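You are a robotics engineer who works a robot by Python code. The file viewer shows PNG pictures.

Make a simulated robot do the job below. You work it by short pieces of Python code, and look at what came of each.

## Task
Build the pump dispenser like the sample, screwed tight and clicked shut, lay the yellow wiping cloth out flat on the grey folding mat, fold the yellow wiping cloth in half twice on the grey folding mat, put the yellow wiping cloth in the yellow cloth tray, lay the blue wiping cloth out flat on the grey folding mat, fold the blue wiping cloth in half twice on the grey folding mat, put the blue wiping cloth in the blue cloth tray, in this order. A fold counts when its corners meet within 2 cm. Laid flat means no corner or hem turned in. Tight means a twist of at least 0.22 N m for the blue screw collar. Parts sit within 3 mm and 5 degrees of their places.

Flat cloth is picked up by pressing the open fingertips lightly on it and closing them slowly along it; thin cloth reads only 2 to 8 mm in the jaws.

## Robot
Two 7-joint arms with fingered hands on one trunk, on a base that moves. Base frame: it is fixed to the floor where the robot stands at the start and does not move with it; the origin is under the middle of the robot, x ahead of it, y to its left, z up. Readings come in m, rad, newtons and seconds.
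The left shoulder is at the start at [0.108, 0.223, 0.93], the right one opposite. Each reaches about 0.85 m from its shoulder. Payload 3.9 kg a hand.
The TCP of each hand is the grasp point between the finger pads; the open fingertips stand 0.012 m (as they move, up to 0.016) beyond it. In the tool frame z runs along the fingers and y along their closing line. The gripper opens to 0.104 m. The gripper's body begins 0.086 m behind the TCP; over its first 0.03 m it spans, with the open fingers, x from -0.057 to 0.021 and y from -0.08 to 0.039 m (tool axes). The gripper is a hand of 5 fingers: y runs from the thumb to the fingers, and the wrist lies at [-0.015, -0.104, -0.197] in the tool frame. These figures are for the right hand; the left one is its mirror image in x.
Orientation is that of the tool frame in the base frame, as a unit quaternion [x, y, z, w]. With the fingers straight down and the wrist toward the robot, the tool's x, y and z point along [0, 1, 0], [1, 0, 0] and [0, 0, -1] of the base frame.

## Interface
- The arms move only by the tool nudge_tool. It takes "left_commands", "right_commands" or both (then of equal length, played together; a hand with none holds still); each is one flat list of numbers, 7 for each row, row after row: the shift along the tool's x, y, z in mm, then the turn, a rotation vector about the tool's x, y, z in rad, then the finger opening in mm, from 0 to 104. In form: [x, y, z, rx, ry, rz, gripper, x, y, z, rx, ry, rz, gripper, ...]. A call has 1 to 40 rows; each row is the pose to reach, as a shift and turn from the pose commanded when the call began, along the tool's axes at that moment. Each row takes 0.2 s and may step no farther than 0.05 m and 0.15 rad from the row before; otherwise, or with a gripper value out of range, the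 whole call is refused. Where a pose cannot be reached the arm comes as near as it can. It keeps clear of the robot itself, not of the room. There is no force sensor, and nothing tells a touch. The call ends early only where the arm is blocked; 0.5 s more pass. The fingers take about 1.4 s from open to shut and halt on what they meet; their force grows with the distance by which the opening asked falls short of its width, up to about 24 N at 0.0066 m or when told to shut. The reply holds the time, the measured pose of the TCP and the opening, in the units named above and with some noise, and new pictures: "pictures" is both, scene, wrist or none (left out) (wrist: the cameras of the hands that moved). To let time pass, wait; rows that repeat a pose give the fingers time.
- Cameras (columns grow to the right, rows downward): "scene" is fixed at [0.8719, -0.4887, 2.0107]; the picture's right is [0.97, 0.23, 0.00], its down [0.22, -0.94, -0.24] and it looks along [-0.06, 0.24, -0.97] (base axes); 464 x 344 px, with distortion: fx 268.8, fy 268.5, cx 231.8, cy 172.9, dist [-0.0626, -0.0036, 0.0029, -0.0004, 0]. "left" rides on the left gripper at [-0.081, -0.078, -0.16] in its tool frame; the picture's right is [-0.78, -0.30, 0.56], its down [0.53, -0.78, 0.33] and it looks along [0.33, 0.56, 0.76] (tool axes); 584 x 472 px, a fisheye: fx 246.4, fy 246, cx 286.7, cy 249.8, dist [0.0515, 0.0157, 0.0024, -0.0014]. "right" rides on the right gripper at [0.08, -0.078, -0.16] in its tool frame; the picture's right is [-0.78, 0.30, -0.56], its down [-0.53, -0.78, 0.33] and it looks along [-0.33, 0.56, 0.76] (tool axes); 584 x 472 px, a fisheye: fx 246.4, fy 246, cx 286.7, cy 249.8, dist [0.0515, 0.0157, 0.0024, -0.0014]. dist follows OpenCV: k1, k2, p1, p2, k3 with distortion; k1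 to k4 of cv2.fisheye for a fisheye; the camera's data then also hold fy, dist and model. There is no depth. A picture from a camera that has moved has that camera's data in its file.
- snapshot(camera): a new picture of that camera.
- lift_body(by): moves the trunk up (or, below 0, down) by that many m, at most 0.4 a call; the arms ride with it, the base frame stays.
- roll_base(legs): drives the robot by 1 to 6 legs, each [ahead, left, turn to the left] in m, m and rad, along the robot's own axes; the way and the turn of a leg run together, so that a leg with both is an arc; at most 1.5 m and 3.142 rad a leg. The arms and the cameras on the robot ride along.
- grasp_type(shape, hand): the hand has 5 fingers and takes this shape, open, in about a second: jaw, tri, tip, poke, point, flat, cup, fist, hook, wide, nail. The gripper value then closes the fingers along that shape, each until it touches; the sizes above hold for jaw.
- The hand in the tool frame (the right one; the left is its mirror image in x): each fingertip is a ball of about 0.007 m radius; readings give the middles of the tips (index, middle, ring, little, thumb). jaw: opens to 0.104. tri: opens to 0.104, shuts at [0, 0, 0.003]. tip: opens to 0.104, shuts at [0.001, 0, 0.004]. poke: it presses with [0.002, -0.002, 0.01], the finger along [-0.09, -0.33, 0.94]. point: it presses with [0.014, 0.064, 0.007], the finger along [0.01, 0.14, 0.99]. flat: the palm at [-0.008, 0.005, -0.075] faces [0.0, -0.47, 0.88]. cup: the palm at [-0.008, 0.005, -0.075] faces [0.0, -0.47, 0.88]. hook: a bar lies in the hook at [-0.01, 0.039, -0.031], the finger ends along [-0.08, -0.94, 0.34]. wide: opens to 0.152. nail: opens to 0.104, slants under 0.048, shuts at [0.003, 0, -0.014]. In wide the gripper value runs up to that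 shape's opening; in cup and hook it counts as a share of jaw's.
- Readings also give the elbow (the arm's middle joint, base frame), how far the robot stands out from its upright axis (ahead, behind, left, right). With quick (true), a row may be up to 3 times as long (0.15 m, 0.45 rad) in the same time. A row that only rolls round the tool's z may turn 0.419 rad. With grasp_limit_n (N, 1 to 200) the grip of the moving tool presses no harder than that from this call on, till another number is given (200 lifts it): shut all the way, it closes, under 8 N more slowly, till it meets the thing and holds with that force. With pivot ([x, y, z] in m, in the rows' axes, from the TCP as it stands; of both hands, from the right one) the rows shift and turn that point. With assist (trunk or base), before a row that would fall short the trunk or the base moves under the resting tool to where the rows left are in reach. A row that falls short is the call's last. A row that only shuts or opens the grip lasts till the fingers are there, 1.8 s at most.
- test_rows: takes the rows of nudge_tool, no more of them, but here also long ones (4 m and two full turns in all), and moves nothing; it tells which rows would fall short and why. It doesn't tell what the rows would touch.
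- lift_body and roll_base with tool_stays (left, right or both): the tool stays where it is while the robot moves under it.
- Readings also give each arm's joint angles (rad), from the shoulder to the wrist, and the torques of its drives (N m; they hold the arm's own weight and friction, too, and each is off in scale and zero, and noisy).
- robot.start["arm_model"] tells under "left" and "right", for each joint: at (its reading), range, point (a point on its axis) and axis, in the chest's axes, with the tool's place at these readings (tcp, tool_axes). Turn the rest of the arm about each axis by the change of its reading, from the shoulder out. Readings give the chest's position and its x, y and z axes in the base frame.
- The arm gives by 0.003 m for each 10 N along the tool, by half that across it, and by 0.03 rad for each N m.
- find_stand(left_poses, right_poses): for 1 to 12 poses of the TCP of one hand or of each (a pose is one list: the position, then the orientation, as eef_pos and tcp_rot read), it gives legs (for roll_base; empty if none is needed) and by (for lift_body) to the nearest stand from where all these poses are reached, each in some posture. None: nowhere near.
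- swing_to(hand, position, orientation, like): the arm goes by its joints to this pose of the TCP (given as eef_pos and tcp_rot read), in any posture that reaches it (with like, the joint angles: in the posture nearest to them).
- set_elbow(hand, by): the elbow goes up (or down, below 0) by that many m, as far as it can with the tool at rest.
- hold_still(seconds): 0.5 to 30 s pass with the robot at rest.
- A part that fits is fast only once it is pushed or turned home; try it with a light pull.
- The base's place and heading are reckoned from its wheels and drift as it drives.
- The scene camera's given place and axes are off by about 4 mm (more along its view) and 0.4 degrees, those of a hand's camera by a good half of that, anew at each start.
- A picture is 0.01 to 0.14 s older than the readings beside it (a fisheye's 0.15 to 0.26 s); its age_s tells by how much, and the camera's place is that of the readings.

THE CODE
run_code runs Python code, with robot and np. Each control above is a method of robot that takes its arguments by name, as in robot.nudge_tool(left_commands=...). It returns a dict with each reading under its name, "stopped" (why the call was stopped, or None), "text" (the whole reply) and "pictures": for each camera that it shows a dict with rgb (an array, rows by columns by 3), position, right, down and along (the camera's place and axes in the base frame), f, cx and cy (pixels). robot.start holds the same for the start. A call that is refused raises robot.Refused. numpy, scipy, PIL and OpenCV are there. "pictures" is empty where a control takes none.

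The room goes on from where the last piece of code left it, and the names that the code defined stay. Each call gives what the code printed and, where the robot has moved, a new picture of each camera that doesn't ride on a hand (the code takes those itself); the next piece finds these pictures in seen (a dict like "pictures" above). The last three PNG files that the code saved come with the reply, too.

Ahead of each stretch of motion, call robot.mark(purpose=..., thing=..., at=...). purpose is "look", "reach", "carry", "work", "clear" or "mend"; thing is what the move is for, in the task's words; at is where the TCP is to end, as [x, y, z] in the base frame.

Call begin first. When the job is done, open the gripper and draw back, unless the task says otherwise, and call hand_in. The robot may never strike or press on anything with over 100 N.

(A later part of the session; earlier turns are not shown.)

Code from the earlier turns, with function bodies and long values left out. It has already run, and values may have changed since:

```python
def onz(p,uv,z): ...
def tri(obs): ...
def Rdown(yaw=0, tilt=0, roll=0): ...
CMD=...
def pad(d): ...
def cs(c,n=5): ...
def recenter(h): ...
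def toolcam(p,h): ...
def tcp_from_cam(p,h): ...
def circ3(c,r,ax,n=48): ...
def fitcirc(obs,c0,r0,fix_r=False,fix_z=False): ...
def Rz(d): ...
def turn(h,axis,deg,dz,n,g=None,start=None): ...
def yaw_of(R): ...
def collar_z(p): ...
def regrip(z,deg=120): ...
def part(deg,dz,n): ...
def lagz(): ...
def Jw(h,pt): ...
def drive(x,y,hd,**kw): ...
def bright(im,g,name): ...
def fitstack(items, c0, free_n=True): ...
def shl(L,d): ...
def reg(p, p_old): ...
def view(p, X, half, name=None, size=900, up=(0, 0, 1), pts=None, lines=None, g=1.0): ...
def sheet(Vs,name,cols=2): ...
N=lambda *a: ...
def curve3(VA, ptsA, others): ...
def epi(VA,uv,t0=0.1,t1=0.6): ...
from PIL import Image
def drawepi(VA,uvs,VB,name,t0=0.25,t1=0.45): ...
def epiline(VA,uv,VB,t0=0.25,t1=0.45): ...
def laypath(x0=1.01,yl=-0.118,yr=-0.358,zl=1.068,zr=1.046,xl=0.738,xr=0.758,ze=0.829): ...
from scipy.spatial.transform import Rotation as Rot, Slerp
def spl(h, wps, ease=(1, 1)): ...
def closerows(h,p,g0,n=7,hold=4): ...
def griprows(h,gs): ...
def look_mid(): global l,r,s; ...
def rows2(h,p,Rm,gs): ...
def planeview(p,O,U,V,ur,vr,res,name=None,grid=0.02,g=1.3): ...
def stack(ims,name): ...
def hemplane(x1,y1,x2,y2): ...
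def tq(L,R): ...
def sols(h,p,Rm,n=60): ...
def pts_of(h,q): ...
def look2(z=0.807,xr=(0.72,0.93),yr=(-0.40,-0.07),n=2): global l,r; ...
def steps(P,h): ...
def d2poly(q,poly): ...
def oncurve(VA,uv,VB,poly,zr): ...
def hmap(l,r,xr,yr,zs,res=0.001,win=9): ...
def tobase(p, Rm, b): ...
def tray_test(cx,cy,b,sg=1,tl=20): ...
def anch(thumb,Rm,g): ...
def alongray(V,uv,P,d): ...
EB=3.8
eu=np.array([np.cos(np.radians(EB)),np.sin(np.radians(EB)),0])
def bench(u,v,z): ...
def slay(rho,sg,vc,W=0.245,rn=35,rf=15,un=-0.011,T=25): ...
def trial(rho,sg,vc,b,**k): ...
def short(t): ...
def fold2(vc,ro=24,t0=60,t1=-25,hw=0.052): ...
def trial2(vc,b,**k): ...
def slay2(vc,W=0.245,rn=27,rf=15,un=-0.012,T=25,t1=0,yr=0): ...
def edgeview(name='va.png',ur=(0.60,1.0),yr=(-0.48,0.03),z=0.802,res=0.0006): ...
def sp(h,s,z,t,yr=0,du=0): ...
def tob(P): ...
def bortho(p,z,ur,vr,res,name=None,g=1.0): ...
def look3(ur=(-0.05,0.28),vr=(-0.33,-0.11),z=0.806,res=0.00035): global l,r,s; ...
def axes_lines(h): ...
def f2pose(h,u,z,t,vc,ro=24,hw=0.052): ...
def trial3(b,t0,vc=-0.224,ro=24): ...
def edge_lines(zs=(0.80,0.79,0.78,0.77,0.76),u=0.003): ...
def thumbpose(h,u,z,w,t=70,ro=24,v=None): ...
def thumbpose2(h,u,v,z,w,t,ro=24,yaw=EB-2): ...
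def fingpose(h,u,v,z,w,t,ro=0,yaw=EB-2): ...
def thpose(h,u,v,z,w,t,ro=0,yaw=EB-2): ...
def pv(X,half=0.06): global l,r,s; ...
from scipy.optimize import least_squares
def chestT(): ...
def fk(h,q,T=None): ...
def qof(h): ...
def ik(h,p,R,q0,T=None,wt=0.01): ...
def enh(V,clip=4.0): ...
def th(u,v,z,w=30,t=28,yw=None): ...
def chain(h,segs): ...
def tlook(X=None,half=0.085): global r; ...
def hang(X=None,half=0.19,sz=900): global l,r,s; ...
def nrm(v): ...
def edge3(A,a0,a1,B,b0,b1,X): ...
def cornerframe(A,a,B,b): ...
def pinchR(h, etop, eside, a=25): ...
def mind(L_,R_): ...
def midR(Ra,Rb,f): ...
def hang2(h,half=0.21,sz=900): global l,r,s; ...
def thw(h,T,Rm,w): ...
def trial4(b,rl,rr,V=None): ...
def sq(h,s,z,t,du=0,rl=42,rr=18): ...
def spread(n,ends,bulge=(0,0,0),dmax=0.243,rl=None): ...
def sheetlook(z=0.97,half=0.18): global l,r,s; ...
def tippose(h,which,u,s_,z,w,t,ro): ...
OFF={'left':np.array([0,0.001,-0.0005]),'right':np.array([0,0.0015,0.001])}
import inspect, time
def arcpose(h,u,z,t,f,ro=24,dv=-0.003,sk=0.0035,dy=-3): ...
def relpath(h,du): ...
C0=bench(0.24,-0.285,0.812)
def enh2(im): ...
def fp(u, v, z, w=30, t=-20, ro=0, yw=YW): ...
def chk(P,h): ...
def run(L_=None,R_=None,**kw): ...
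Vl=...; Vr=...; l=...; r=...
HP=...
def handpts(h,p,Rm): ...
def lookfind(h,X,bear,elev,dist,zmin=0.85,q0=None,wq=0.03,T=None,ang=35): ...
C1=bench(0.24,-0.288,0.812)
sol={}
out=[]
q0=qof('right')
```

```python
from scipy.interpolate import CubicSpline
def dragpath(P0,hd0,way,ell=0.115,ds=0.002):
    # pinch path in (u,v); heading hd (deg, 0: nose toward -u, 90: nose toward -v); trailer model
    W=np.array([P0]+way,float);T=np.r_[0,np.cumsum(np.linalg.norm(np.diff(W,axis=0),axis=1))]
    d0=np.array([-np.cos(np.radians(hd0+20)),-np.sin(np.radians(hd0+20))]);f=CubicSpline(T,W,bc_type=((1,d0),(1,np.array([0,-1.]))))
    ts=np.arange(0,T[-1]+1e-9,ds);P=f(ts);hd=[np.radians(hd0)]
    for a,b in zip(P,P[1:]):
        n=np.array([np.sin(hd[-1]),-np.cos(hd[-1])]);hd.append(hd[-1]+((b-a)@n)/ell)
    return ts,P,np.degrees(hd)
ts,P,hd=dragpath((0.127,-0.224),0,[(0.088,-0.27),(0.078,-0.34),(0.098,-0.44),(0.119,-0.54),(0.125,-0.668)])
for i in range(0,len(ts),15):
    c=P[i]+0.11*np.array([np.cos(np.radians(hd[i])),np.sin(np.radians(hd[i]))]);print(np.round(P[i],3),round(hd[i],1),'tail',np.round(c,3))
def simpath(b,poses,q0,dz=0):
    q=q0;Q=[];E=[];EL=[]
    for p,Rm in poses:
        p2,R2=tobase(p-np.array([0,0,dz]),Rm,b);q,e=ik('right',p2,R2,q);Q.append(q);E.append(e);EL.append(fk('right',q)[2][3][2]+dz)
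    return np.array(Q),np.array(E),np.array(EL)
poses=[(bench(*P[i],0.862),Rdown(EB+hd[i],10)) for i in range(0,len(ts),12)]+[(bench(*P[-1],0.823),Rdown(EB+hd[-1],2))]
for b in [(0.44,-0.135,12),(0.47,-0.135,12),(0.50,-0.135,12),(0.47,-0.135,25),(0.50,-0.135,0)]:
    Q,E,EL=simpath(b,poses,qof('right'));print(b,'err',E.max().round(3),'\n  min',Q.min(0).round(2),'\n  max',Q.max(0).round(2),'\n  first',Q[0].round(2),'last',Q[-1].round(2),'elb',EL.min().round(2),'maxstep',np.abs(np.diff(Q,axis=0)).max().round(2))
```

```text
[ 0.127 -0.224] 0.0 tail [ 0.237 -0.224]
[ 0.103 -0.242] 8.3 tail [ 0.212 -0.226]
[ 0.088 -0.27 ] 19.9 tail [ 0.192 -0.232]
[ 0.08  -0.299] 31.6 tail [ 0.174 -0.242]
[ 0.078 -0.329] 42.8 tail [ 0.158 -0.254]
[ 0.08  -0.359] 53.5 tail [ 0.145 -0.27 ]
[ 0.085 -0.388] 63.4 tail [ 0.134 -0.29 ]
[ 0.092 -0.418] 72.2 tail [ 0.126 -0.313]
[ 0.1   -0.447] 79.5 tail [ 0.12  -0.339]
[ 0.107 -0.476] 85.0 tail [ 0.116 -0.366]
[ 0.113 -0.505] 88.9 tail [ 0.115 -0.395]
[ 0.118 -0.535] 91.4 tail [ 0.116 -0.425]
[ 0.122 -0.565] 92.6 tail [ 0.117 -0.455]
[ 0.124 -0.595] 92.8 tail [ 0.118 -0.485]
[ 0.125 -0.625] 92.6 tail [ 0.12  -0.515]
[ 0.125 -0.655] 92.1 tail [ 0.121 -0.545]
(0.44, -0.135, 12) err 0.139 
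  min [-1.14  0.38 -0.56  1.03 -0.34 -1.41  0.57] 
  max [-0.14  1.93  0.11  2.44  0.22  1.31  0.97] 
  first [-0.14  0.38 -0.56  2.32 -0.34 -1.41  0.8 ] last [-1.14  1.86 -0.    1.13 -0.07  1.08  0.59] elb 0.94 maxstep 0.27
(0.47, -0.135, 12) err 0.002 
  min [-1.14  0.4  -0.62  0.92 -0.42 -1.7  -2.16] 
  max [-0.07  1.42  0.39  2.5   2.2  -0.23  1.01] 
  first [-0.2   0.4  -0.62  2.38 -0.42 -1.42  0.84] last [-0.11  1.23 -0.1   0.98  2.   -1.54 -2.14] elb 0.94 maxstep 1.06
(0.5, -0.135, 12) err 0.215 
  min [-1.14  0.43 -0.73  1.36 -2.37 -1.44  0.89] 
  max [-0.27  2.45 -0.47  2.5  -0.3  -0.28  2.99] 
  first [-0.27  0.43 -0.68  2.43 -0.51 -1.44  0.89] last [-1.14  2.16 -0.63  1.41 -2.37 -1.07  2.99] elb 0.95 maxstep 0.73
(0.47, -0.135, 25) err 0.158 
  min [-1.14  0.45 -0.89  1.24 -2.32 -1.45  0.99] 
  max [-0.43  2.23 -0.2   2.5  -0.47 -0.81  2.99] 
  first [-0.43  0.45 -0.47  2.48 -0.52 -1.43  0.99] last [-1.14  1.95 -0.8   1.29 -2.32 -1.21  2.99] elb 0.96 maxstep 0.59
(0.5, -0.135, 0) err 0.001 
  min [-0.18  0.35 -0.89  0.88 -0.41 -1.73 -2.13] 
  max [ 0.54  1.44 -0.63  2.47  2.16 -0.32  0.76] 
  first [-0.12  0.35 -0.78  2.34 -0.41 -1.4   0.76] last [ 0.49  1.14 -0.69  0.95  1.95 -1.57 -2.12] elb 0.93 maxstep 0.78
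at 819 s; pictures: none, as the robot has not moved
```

```python
import itertools
res_=[]
t0=time.time()
for b,dz,tl,ro in itertools.product([(0.39,-0.135,12),(0.43,-0.135,10),(0.46,-0.135,0),(0.49,-0.135,-10)],(0,-0.08,-0.15),(0,10),(0,)):
    idx=list(range(0,len(ts),14))
    poses=[(bench(*P[i],0.862),Rdown(EB+hd[i]*0.92,tl,ro)) for i in idx]+[(bench(*P[-1],0.823),Rdown(EB+hd[-1]*0.92,tl-5,ro))]
    Q,E,EL=simpath(b,poses,qof('right'),dz)
    print(b,dz,tl,'err',E.max().round(3),'q6',Q[:,5].min().round(2),Q[:,5].max().round(2),'q4',Q[:,3].min().round(2),Q[:,3].max().round(2),'q1',Q[:,0].min().round(2),'last',Q[-1].round(2),'elb',EL.min().round(2),'step',np.abs(np.diff(Q,axis=0)).max().round(2))
print(time.time()-t0)
```

```text
(0.39, -0.135, 12) 0 0 err 0.0 q6 -1.65 -0.91 q4 0.8 2.3 q1 -0.31 last [ 0.33  1.08 -0.2   0.8   1.64 -1.58 -1.98] elb 0.93 step 0.32
(0.39, -0.135, 12) 0 10 err 0.001 q6 -1.77 -0.31 q4 0.41 2.33 q1 -0.49 last [ 0.61  1.02 -0.39  0.41  1.73 -1.71 -2.21] elb 0.93 step 0.95
(0.39, -0.135, 12) -0.08 0 err 0.0 q6 -1.87 -1.47 q4 1.0 2.45 q1 -0.16 last [ 0.25  1.09  0.13  1.    1.5  -1.79 -1.82] elb 0.86 step 0.25
(0.39, -0.135, 12) -0.08 10 err 0.007 q6 -1.88 -0.96 q4 0.76 2.5 q1 -0.46 last [ 0.4   1.13 -0.1   0.76  1.73 -1.81 -1.96] elb 0.86 step 0.34
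(0.39, -0.135, 12) -0.15 0 err 0.011 q6 -2.0 -1.28 q4 1.09 2.5 q1 -0.17 last [ 0.25  1.26  0.04  1.09  1.72 -1.79 -1.71] elb 0.89 step 0.35
(0.39, -0.135, 12) -0.15 10 err 0.119 q6 -2.0 -1.73 q4 0.89 2.5 q1 -0.0 last [ 0.39  1.19  0.05  0.89  1.72 -1.92 -1.81] elb 0.8 step 0.32
(0.43, -0.135, 10) 0 0 err 0.0 q6 -1.59 -0.69 q4 0.99 2.38 q1 -0.44 last [ 0.14  1.16 -0.19  0.99  1.78 -1.49 -1.93] elb 0.93 step 0.39
(0.43, -0.135, 10) 0 10 err 0.003 q6 -1.63 -0.15 q4 0.72 2.41 q1 -0.37 last [ 0.37  1.16 -0.5   0.72  2.03 -1.58 -2.13] elb 0.93 step 1.13
(0.43, -0.135, 10) -0.08 0 err 0.049 q6 -1.9 -1.46 q4 1.16 2.5 q1 -0.26 last [ 0.06  1.1   0.25  1.16  1.56 -1.77 -1.77] elb 0.85 step 0.27
(0.43, -0.135, 10) -0.08 10 err 0.127 q6 -1.77 -0.81 q4 0.96 2.5 q1 -0.67 last [ 0.15  1.22 -0.06  0.96  1.91 -1.71 -1.92] elb 0.85 step 0.4
(0.43, -0.135, 10) -0.15 0 err 0.124 q6 -2.0 -0.74 q4 1.24 2.5 q1 0.81 last [ 0.95  1.58 -1.17  1.24  2.21 -1.47 -1.81] elb 0.92 step 0.46
(0.43, -0.135, 10) -0.15 10 err 0.244 q6 -2.0 -1.92 q4 1.06 2.5 q1 0.06 last [ 0.16  1.18  0.26  1.06  1.75 -1.92 -1.75] elb 0.78 step 0.82
(0.46, -0.135, 0) 0 0 err 0.0 q6 -1.64 -0.91 q4 0.97 2.36 q1 -0.06 last [ 0.47  1.03 -0.43  0.97  1.65 -1.56 -1.91] elb 0.93 step 0.31
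(0.46, -0.135, 0) 0 10 err 0.001 q6 -1.7 -0.44 q4 0.7 2.38 q1 -0.1 last [ 0.64  1.01 -0.64  0.7   1.87 -1.64 -2.1 ] elb 0.93 step 0.66
(0.46, -0.135, 0) -0.08 0 err 0.018 q6 -1.89 -1.45 q4 1.15 2.5 q1 -0.04 last [ 0.41  1.01 -0.09  1.15  1.5  -1.8  -1.76] elb 0.85 step 0.27
(0.46, -0.135, 0) -0.08 10 err 0.091 q6 -1.84 -0.63 q4 0.94 2.5 q1 -0.21 last [ 0.55  1.09 -0.36  0.94  1.8  -1.77 -1.89] elb 0.85 step 0.49
(0.46, -0.135, 0) -0.15 0 err 0.094 q6 -2.0 -0.91 q4 1.23 2.5 q1 0.83 last [ 0.88  1.35 -0.9   1.23  1.99 -1.6  -1.71] elb 0.91 step 0.39
(0.46, -0.135, 0) -0.15 10 err 0.202 q6 -2.0 -0.6 q4 1.05 2.5 q1 0.69 last [ 1.09  1.33 -1.21  1.05  2.23 -1.64 -1.87] elb 0.87 step 0.57
(0.49, -0.135, -10) 0 0 err 0.0 q6 -1.69 -1.05 q4 0.92 2.34 q1 0.06 last [ 0.69  0.88 -0.6   0.92  1.56 -1.61 -1.93] elb 0.92 step 0.28
(0.49, -0.135, -10) 0 10 err 0.0 q6 -1.74 -0.59 q4 0.62 2.36 q1 -0.02 last [ 0.85  0.84 -0.81  0.62  1.8  -1.67 -2.12] elb 0.92 step 0.48
(0.49, -0.135, -10) -0.08 0 err 0.0 q6 -1.93 -1.49 q4 1.1 2.49 q1 0.14 last [ 0.66  0.88 -0.32  1.1   1.43 -1.84 -1.78] elb 0.85 step 0.26
(0.49, -0.135, -10) -0.08 10 err 0.058 q6 -1.89 -0.89 q4 0.89 2.5 q1 0.12 last [ 0.79  0.92 -0.55  0.89  1.7  -1.82 -1.9 ] elb 0.85 step 0.36
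(0.49, -0.135, -10) -0.15 0 err 0.062 q6 -2.0 -1.11 q4 1.18 2.5 q1 0.77 last [ 0.94  1.09 -0.78  1.18  1.79 -1.74 -1.68] elb 0.9 step 0.33
(0.49, -0.135, -10) -0.15 10 err 0.17 q6 -2.0 -1.73 q4 1.0 2.5 q1 0.15 last [ 0.85  0.97 -0.48  1.    1.72 -1.93 -1.76] elb 0.79 step 0.37
16.61869525909424
at 819 s; pictures: none, as the robot has not moved
```

```python
robot.mark(purpose='work',thing='yellow wiping cloth',at=bench(0.23,-0.275,0.825).tolist())
OFF['right']=np.array([0,0.0005,0.0])
def fq(u,v,z,t=-20,w=30): return fp(u,v,z,w=w,t=t,yw=EB-3)
R_=spl('right',[(*fp(0.270,-0.290,0.852,t=-15,yw=EB-8),3),(*fq(0.270,-0.283,0.820),3),(*fq(0.263,-0.283,0.8145),2),(*fq(0.2495,-0.283,0.8145),4)])
if run(None,R_):
    look3(ur=(0.09,0.29),z=0.814,res=0.00035)
    Vl=view(l,bench(0.225,-0.27,0.812),0.06,size=900,g=1.2,up=eu);Vr=view(r,bench(0.225,-0.27,0.812),0.06,size=900,g=1.2,up=eu)
    Image.fromarray(np.hstack([Vl['rgb'],Vr['rgb']])).save('vb.png')
```

```text
right [ 0.9097 -0.2548  0.8252] err mm [ 0.4 -0.2 -0.6] rot [-0.002 -0.006 -0.003] w 0.029 q [ 0.44  0.26 -0.25  1.55  0.22 -1.64  0.43] tau [12.68, 3.58, 3.28, 5.99, -0.03, 0.48, 0.06] elb [0.6152, -0.3942, 0.9625]
t 822.0 base [0.3881, -0.1332, 0.215] chest [0.363, -0.1403, 1.2434]
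left [ 0.2493 -0.0858  0.9082] [[0.2702, -0.0971, 0.9117], [0.2727, -0.0795, 0.9052], [0.2266, -0.0859, 0.9018]]
right [ 0.2313 -0.2707  0.8252] [[0.2512, -0.2636, 0.814], [0.2503, -0.2809, 0.8142], [0.2091, -0.2701, 0.8298]]
at 822 s; pictures: scene, va.png, vb.png
```

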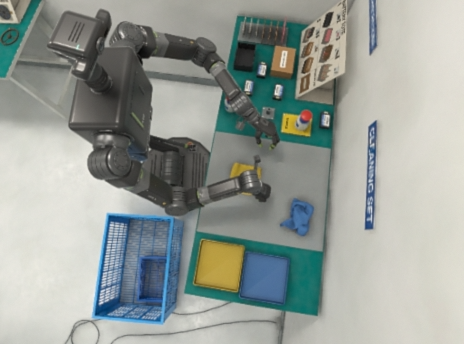

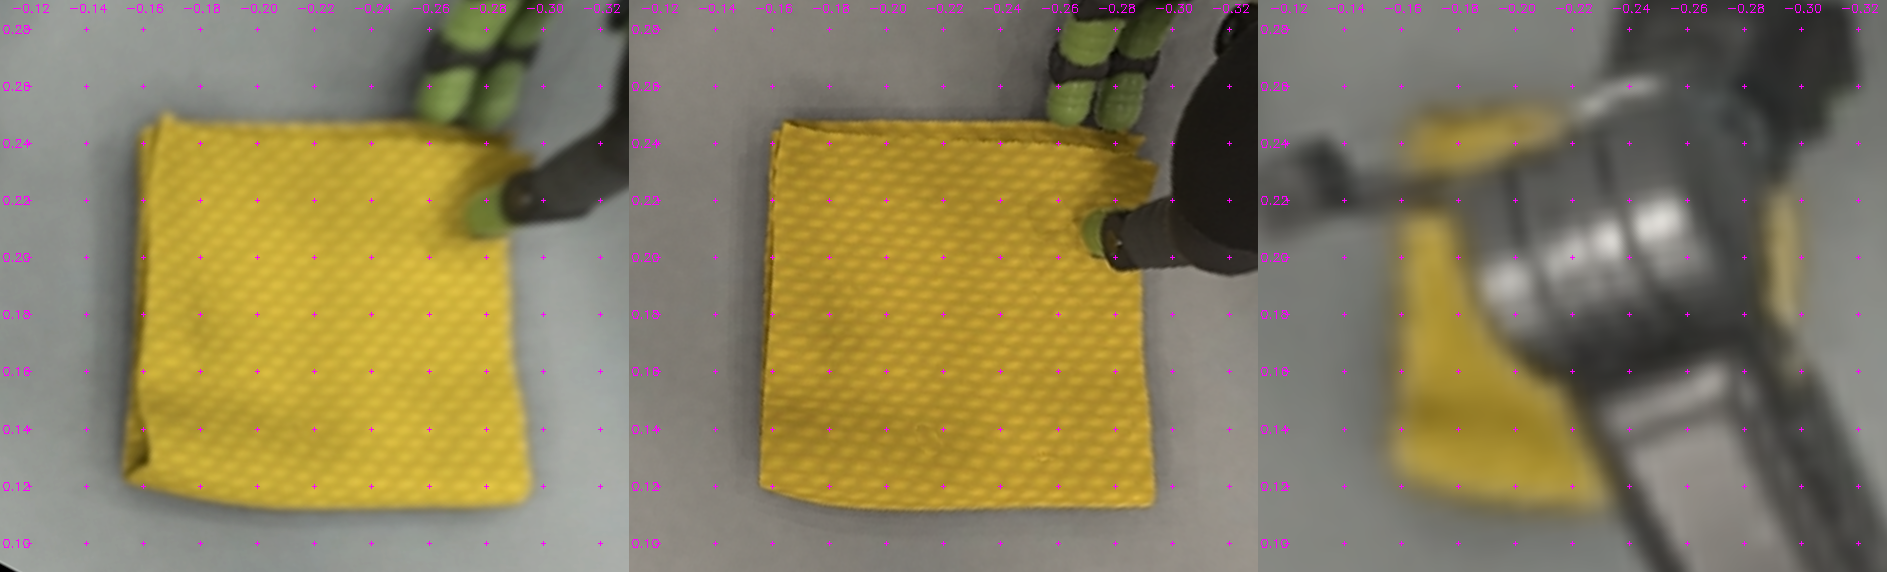

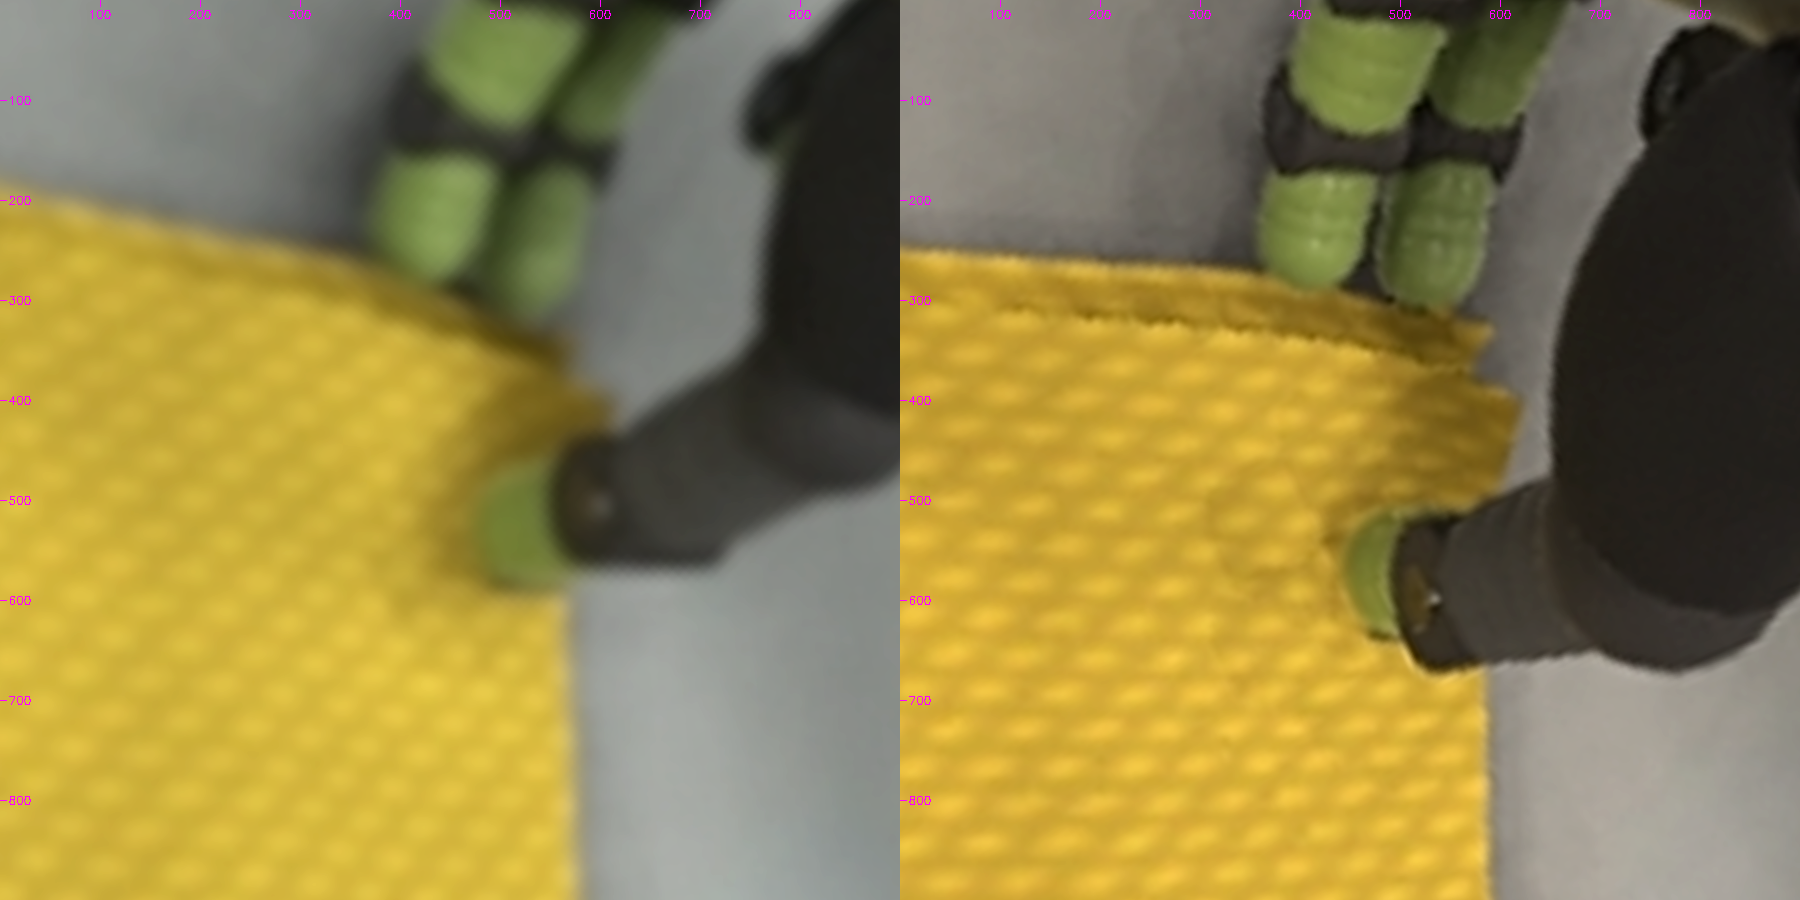

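```python
for a,b in [((575,350),(594,326)),((615,405),(622,397))]:
    X,res=tri([(Vl,a),(Vr,b)]);print(a,b,np.round(tob(X),4),res)
R_=spl('right',[(*fq(0.262,-0.284,0.8165),2),(*fq(0.266,-0.300,0.845,t=-14),3),(*fq(0.262,-0.315,0.868,t=-8),2)])
if run(None,R_):
    l=cs('left',8);r=cs('right',8)
    Vl=view(l,C0,0.04,size=900,g=1.2,up=eu);Vr=view(r,C0,0.04,size=900,g=1.2,up=eu)
    Image.fromarray(np.hstack([Vl['rgb'],Vr['rgb']])).save('vb.png')
    look3(ur=(0.09,0.29),z=0.814)
    print(tob(l['position']),tob(r['position']))
```

```text
(575, 350) (594, 326) [ 0.2428 -0.2921  0.8114] [array([0.9, 0.8]), array([-0.9, -0.8])]
(615, 405) (622, 397) [ 0.2321 -0.2904  0.8221] [array([0.9, 0.7]), array([-1. , -0.7])]
right [ 0.9234 -0.286   0.8733] err mm [ 1.5 -0.3 -1.7] rot [ 0.002  0.003 -0.004] w 0.029 q [ 0.38  0.34 -0.19  1.77  0.21 -1.59  0.42] tau [12.51, 3.65, 3.41, 5.42, -0.12, 0.52, 0.06] elb [0.5952, -0.4243, 0.9606]
t 823.9 base [0.3881, -0.1332, 0.215] chest [0.3628, -0.1406, 1.2434]
left [ 0.2495 -0.0858  0.908 ] [[0.2704, -0.0971, 0.9115], [0.2729, -0.0795, 0.905], [0.2268, -0.0859, 0.9016]]
right [ 0.2429 -0.3028  0.8733] [[0.2646, -0.2958, 0.8662], [0.2637, -0.313, 0.8664], [0.2203, -0.3021, 0.8734]]
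[ 0.1428 -0.0872  1.0706] [ 0.1904 -0.2179  1.0428]
at 824 s; pictures: scene, vb.png, va.png
```

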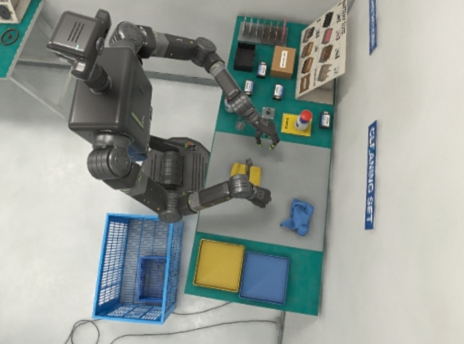

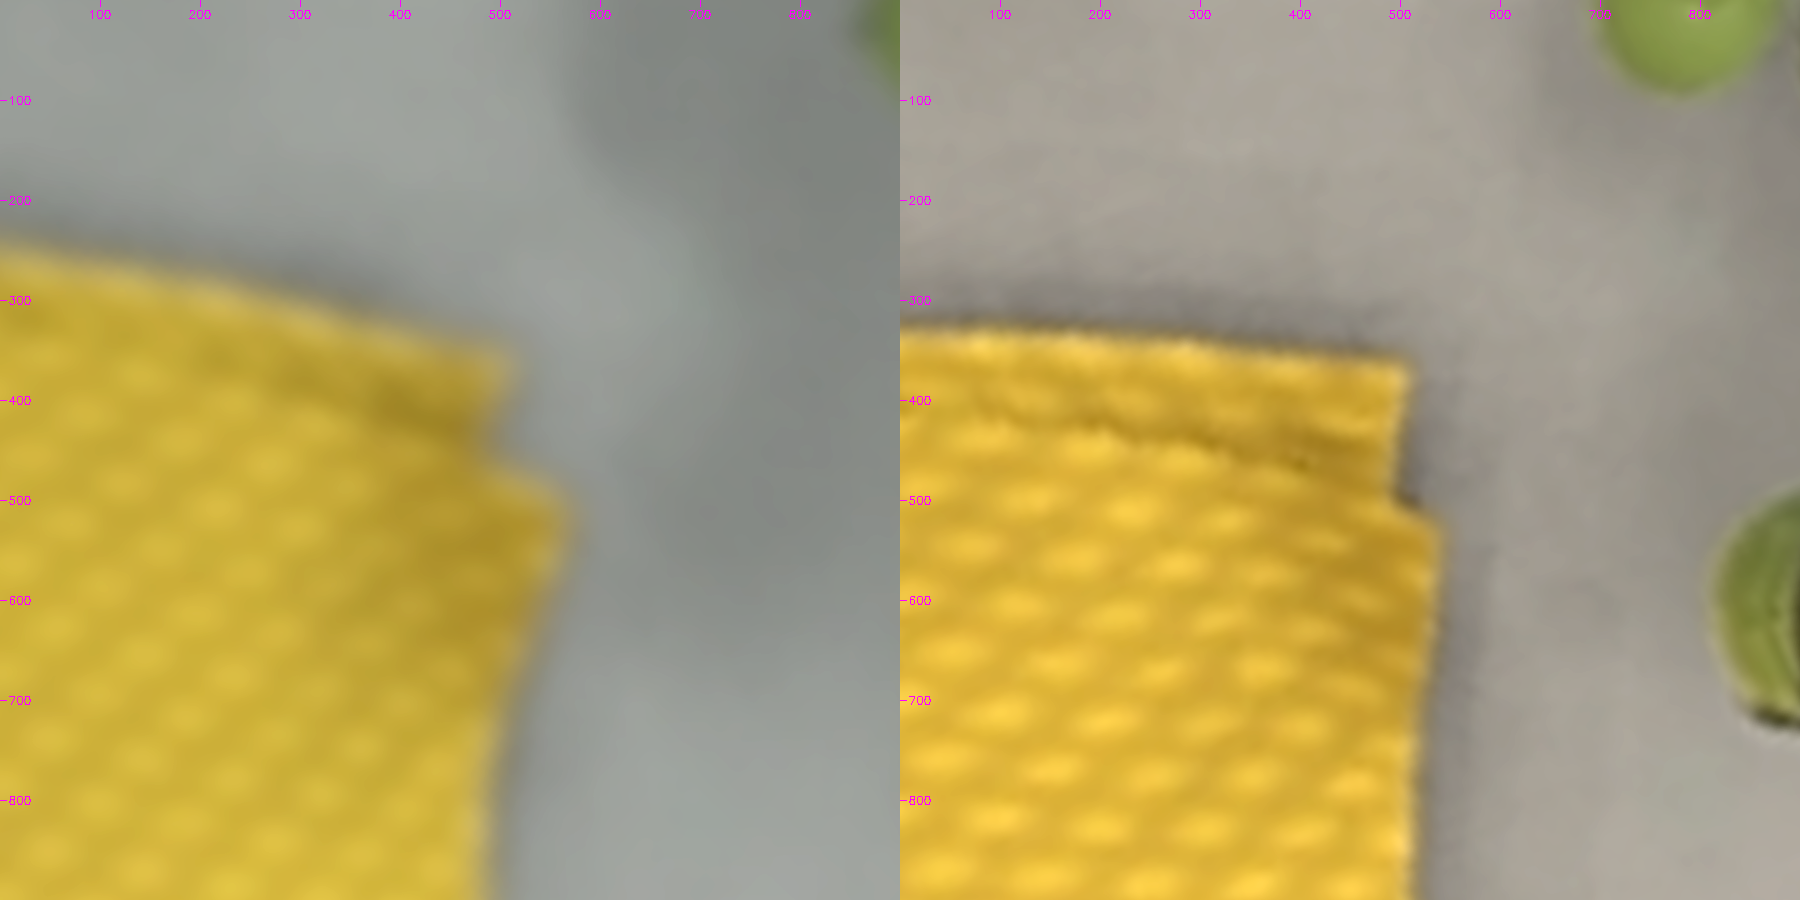

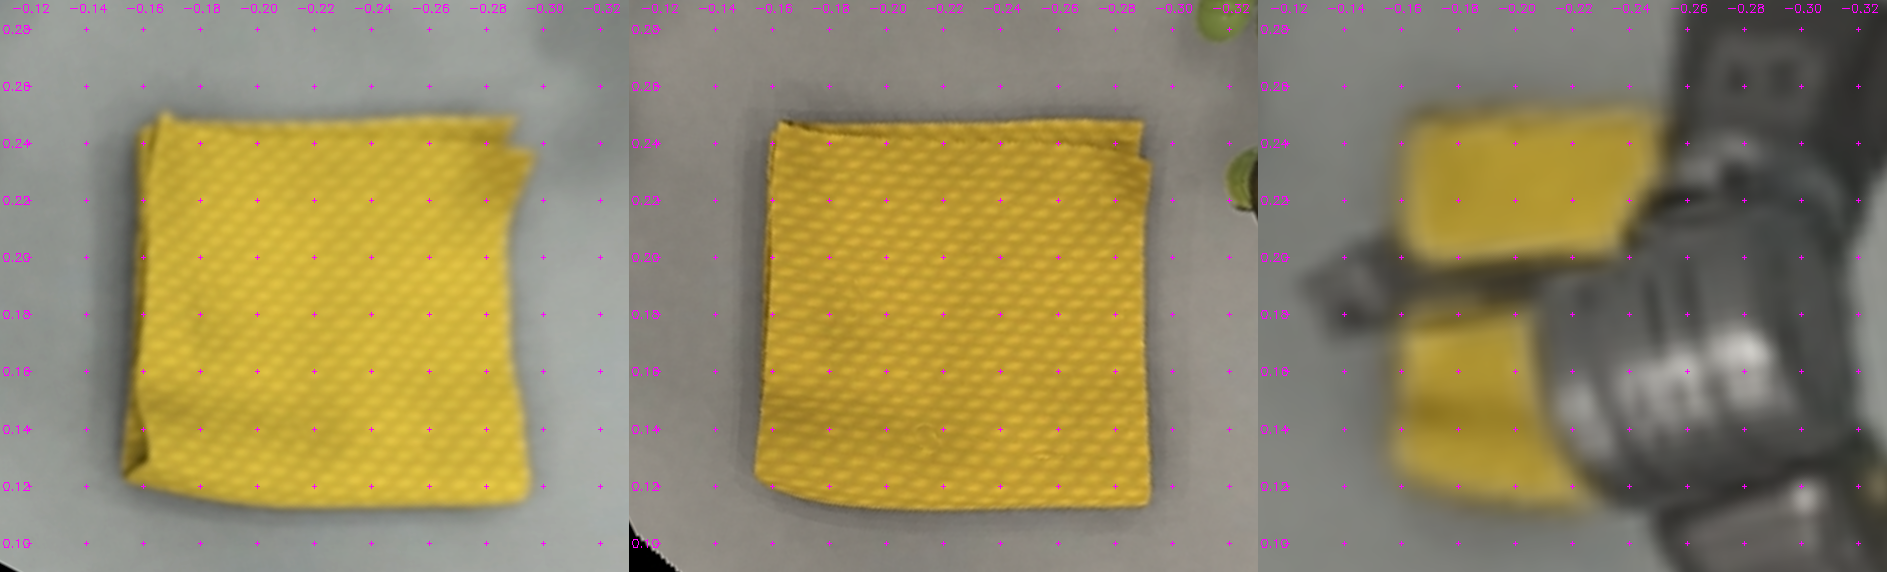

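```python
for a,b in [((518,352),(513,364)),((578,508),(545,527))]:
    X,res=tri([(Vl,a),(Vr,b)]);print(a,b,np.round(tob(X),4),res)
N0=bench(0.125,-0.225,0.812)
Image.fromarray(np.hstack([view(l,N0,0.09,size=900,g=1.2)['rgb'],view(r,N0,0.09,size=900,g=1.2)['rgb']])).save('vb.png')
```

```text
(518, 352) (513, 364) [ 0.2479 -0.2892  0.8168] [array([1.7, 9.3]), array([-2.6, -9.2])]
(578, 508) (545, 527) [ 0.2318 -0.2894  0.8247] [array([2. , 8.2]), array([-2.7, -8.3])]
at 824 s; pictures: vb.png
```

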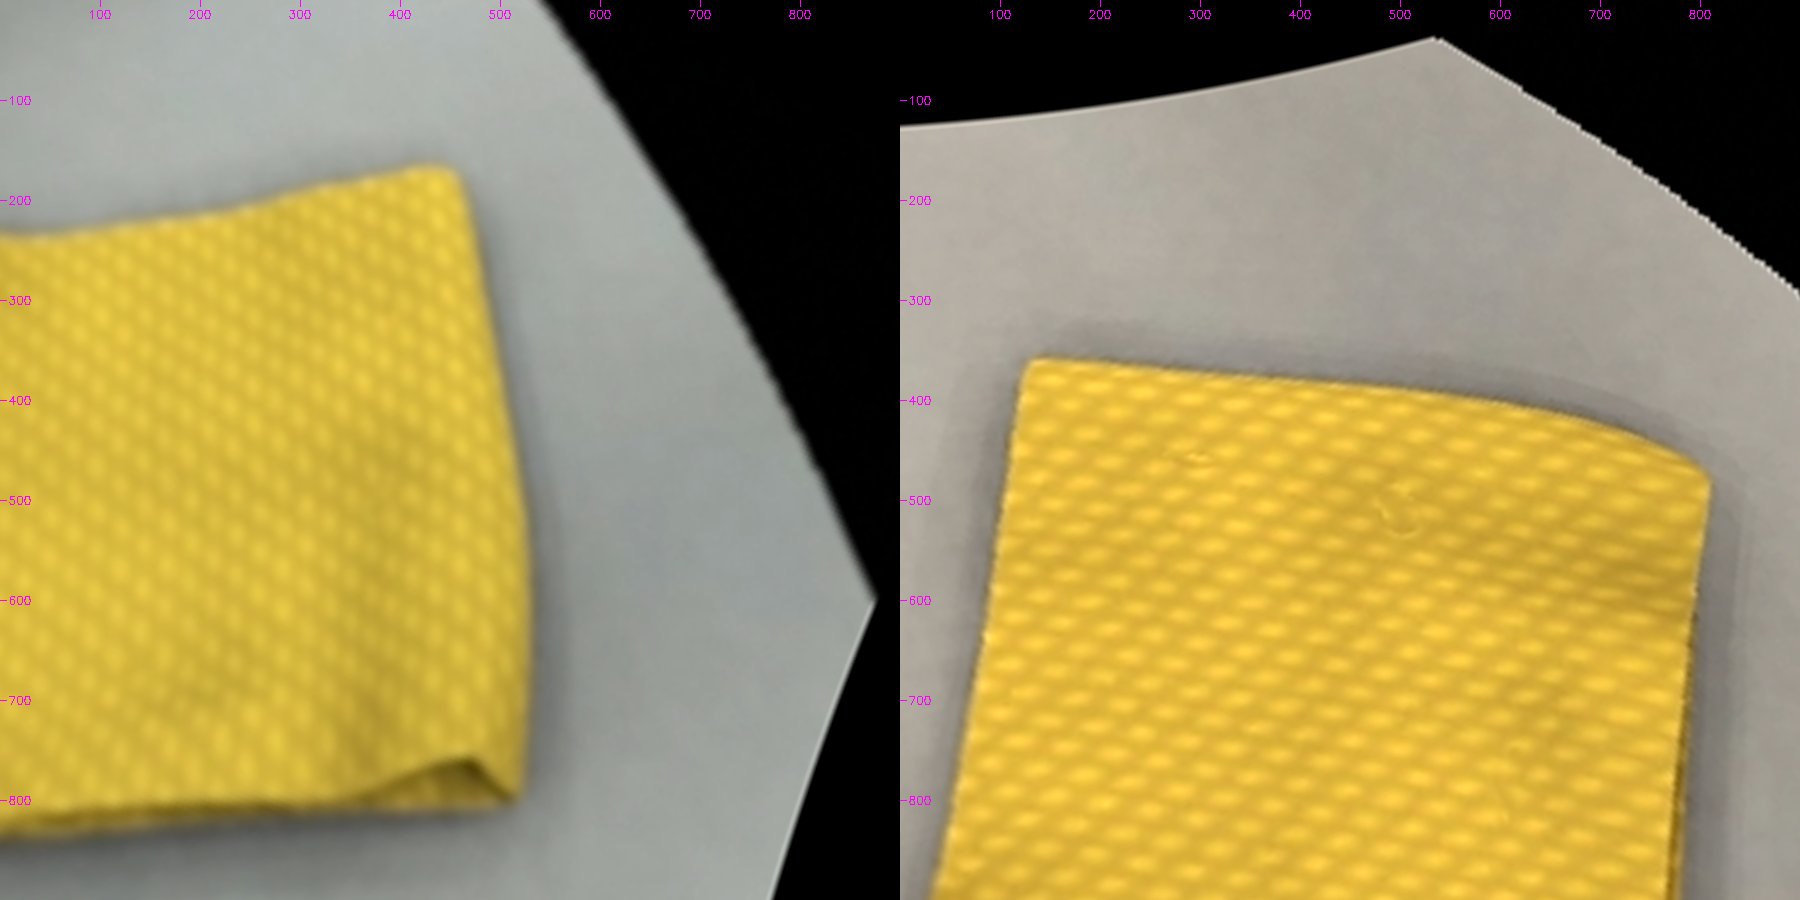

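```python
robot.mark(purpose='work',thing='yellow wiping cloth',at=bench(0.22,-0.28,0.825).tolist())
def fr(u,v,z,t=-18,ro=16): return fp(u,v,z,t=t,ro=ro,yw=EB-8)
R_=spl('right',[(*fr(0.222,-0.293,0.848,t=-14,ro=10),3),(*fr(0.211,-0.283,0.826),3),(*fr(0.2235,-0.2855,0.8195),3),(*fr(0.2295,-0.2865,0.8135),2),(*fr(0.2375,-0.2875,0.8128),3)])
R_+=[R_[-1]]*6
R_+=[list(fr(0.238,-0.2875,0.820)),list(fr(0.238,-0.2875,0.836))]
sv=CMD['right'];CMD['right']=R_[-1]
R_+=spl('right',[(*fr(0.225,-0.28,0.865,t=-12,ro=10),2),(*fingpose('right',0.175,-0.245,0.875,40,-3,2,EB-1),3)],ease=(0,1));CMD['right']=sv
L_=spl('left',[(bench(0.25,-0.085,0.91),Rdown(EB-3,10,-24),30,15),(bench(0.235,-0.03,0.935),Rdown(EB-15,10,-20),30,9)])
print(mind(L_,R_).min())
if run(L_,R_):
    l=cs('left',8);r=cs('right',8)
    Vl=view(l,C0,0.04,size=900,g=1.2,up=eu);Vr=view(r,C0,0.04,size=900,g=1.2,up=eu)
    Image.fromarray(np.hstack([Vl['rgb'],Vr['rgb']])).save('vb.png')
    look3(ur=(0.09,0.29),z=0.814)
    print(tob(l['position']),tob(r['position']))
```

```text
0.142
left [ 0.8956 -0.0148  0.9339] err mm [-1.9 -0.4 -1.1] rot [-0.002  0.003  0.002] w 0.03 q [ 0.98  0.56 -1.21  1.67  0.82 -0.77  0.78] tau [14.36, 1.49, 7.01, 4.0, -0.32, 0.93, 0.16] elb [0.5514, 0.2904, 1.0867]
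right [ 0.8242 -0.2342  0.8793] err mm [-0.9 -0.4 -1.1] rot [-0.003  0.001 -0.003] w 0.0395 q [ 0.14  0.3  -0.3   2.14  0.06 -1.64  0.57] tau [8.52, 2.51, 3.21, 5.45, -0.23, 0.66, 0.09] elb [0.5262, -0.4279, 0.9357]
t 830.5 base [0.3881, -0.1332, 0.215] chest [0.361, -0.1397, 1.2425]
left [ 0.2331 -0.0303  0.9339] [[0.2513, -0.0457, 0.9367], [0.2574, -0.0286, 0.9314], [0.211, -0.0254, 0.9274]]
right [ 0.1473 -0.2445  0.8793] [[0.1751, -0.2365, 0.8745], [0.1738, -0.2539, 0.8739], [0.1185, -0.2433, 0.8773]]
[ 0.1271 -0.0221  1.0956] [ 0.0805 -0.1658  1.047 ]
at 831 s; pictures: scene, vb.png, va.png
```

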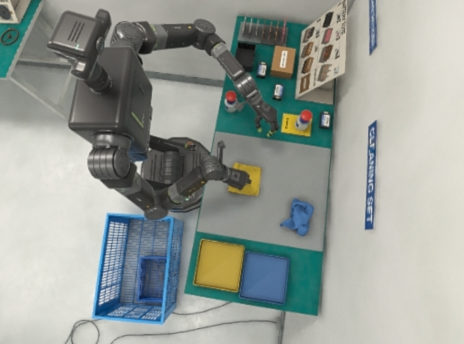

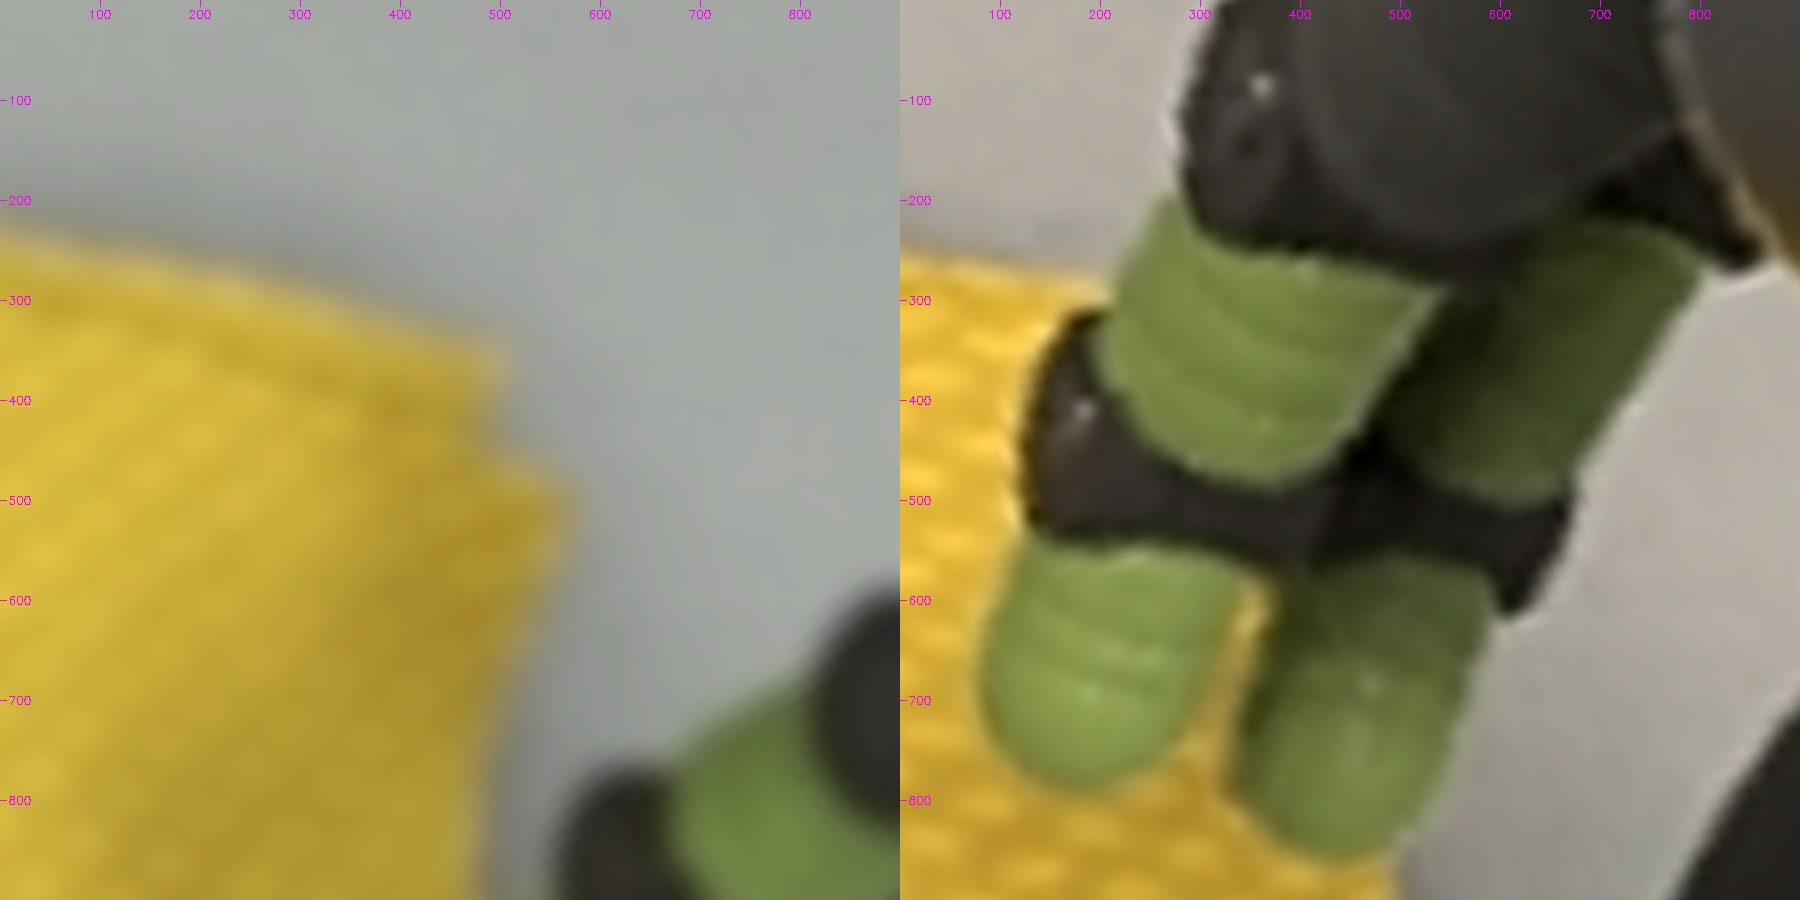

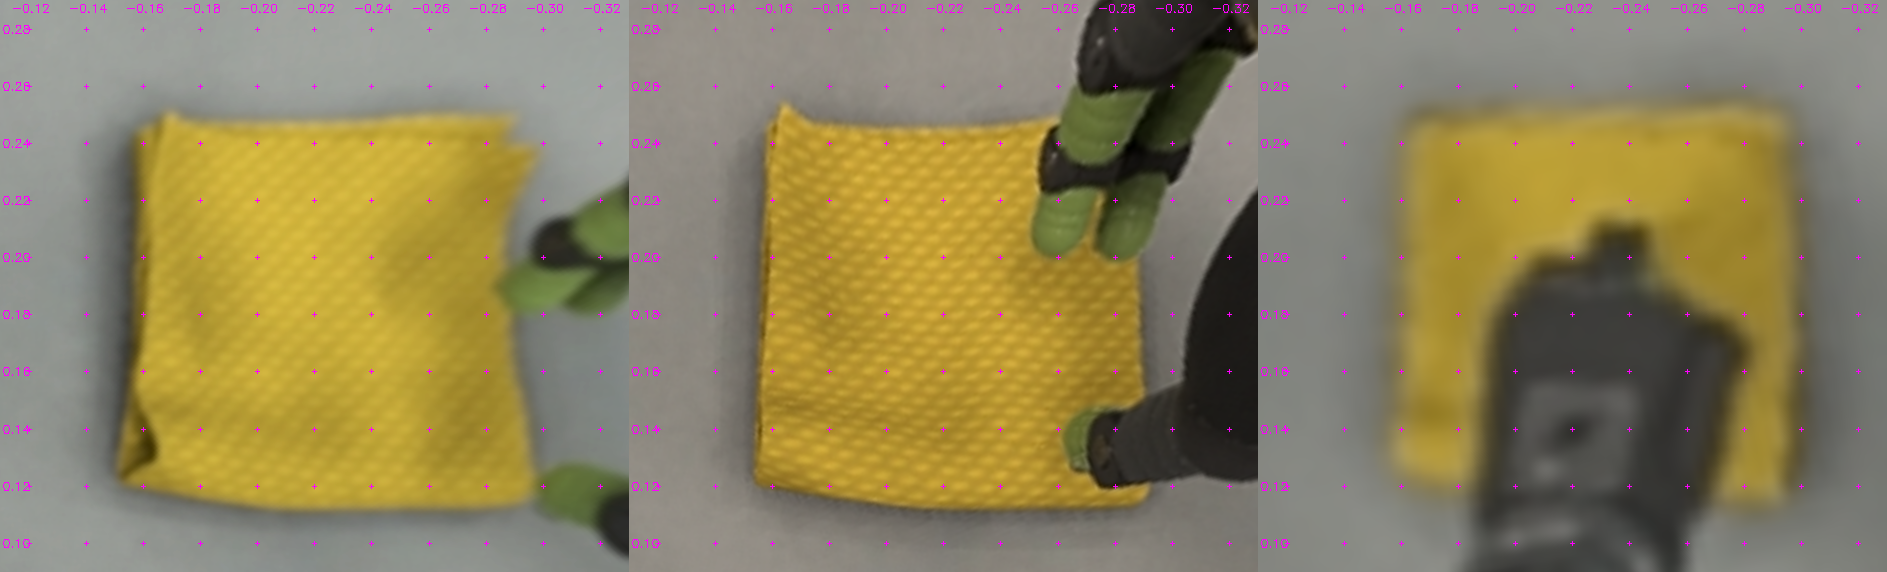

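```python
robot.mark(purpose='reach',thing='yellow wiping cloth',at=bench(0.135,-0.2235,0.815).tolist())
OFF['right']=np.array([0,0.0005,0.0005])
VP=-0.2235;UF=0.148
def fa(z,w,t=1,u=UF): return fingpose('right',u,VP,z,w,t,0,EB)
R_=spl('right',[(*fingpose('right',0.155,-0.228,0.845,40,0,0,EB),2),(*fa(0.820,40),2),(*fa(0.8115,40),2)])
R_+=[list(fa(0.8115,w)) for w in (40,34,28,22,17,17)]
pS=fa(0.8115,17)
R_+=[[pS[0],pS[1],w] for w in (10,3,0,0,0)]
if run(None,R_,grasp_limit_n=10):
    robot.mark(purpose='carry',thing='yellow wiping cloth',at=bench(0.125,-0.665,0.825).tolist())
    print(tob(pS[0]))
    look3(ur=(0.07,0.29),z=0.814)
    N0=bench(0.15,-0.225,0.82)
    Image.fromarray(np.hstack([view(l,N0,0.10,size=900,g=1.2)['rgb'],view(r,N0,0.10,size=900,g=1.2)['rgb']])).save('vb.png')
```

```text
right [ 0.8067 -0.2129  0.818 ] err mm [-1.3  0.8  2.3] rot [ 0.002  0.001 -0.003] w 0.008 q [ 0.    0.28 -0.41  2.06 -0.13 -1.39  0.64] tau [5.76, 2.14, 2.01, 5.29, -0.16, 0.46, 0.07] elb [0.4837, -0.4262, 0.928]
t 834.6 base [0.3881, -0.1332, 0.215] chest [0.3605, -0.1396, 1.2425]
[ 0.1325 -0.223   0.8157]
left [ 0.2329 -0.0305  0.9333] [[0.2511, -0.0459, 0.9361], [0.2572, -0.0288, 0.9308], [0.2108, -0.0256, 0.9268]]
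right [ 0.1313 -0.2221  0.818 ] [[0.1398, -0.2138, 0.815], [0.139, -0.2309, 0.8164], [0.1244, -0.2213, 0.8163]]
at 835 s; pictures: scene, va.png, vb.png
```

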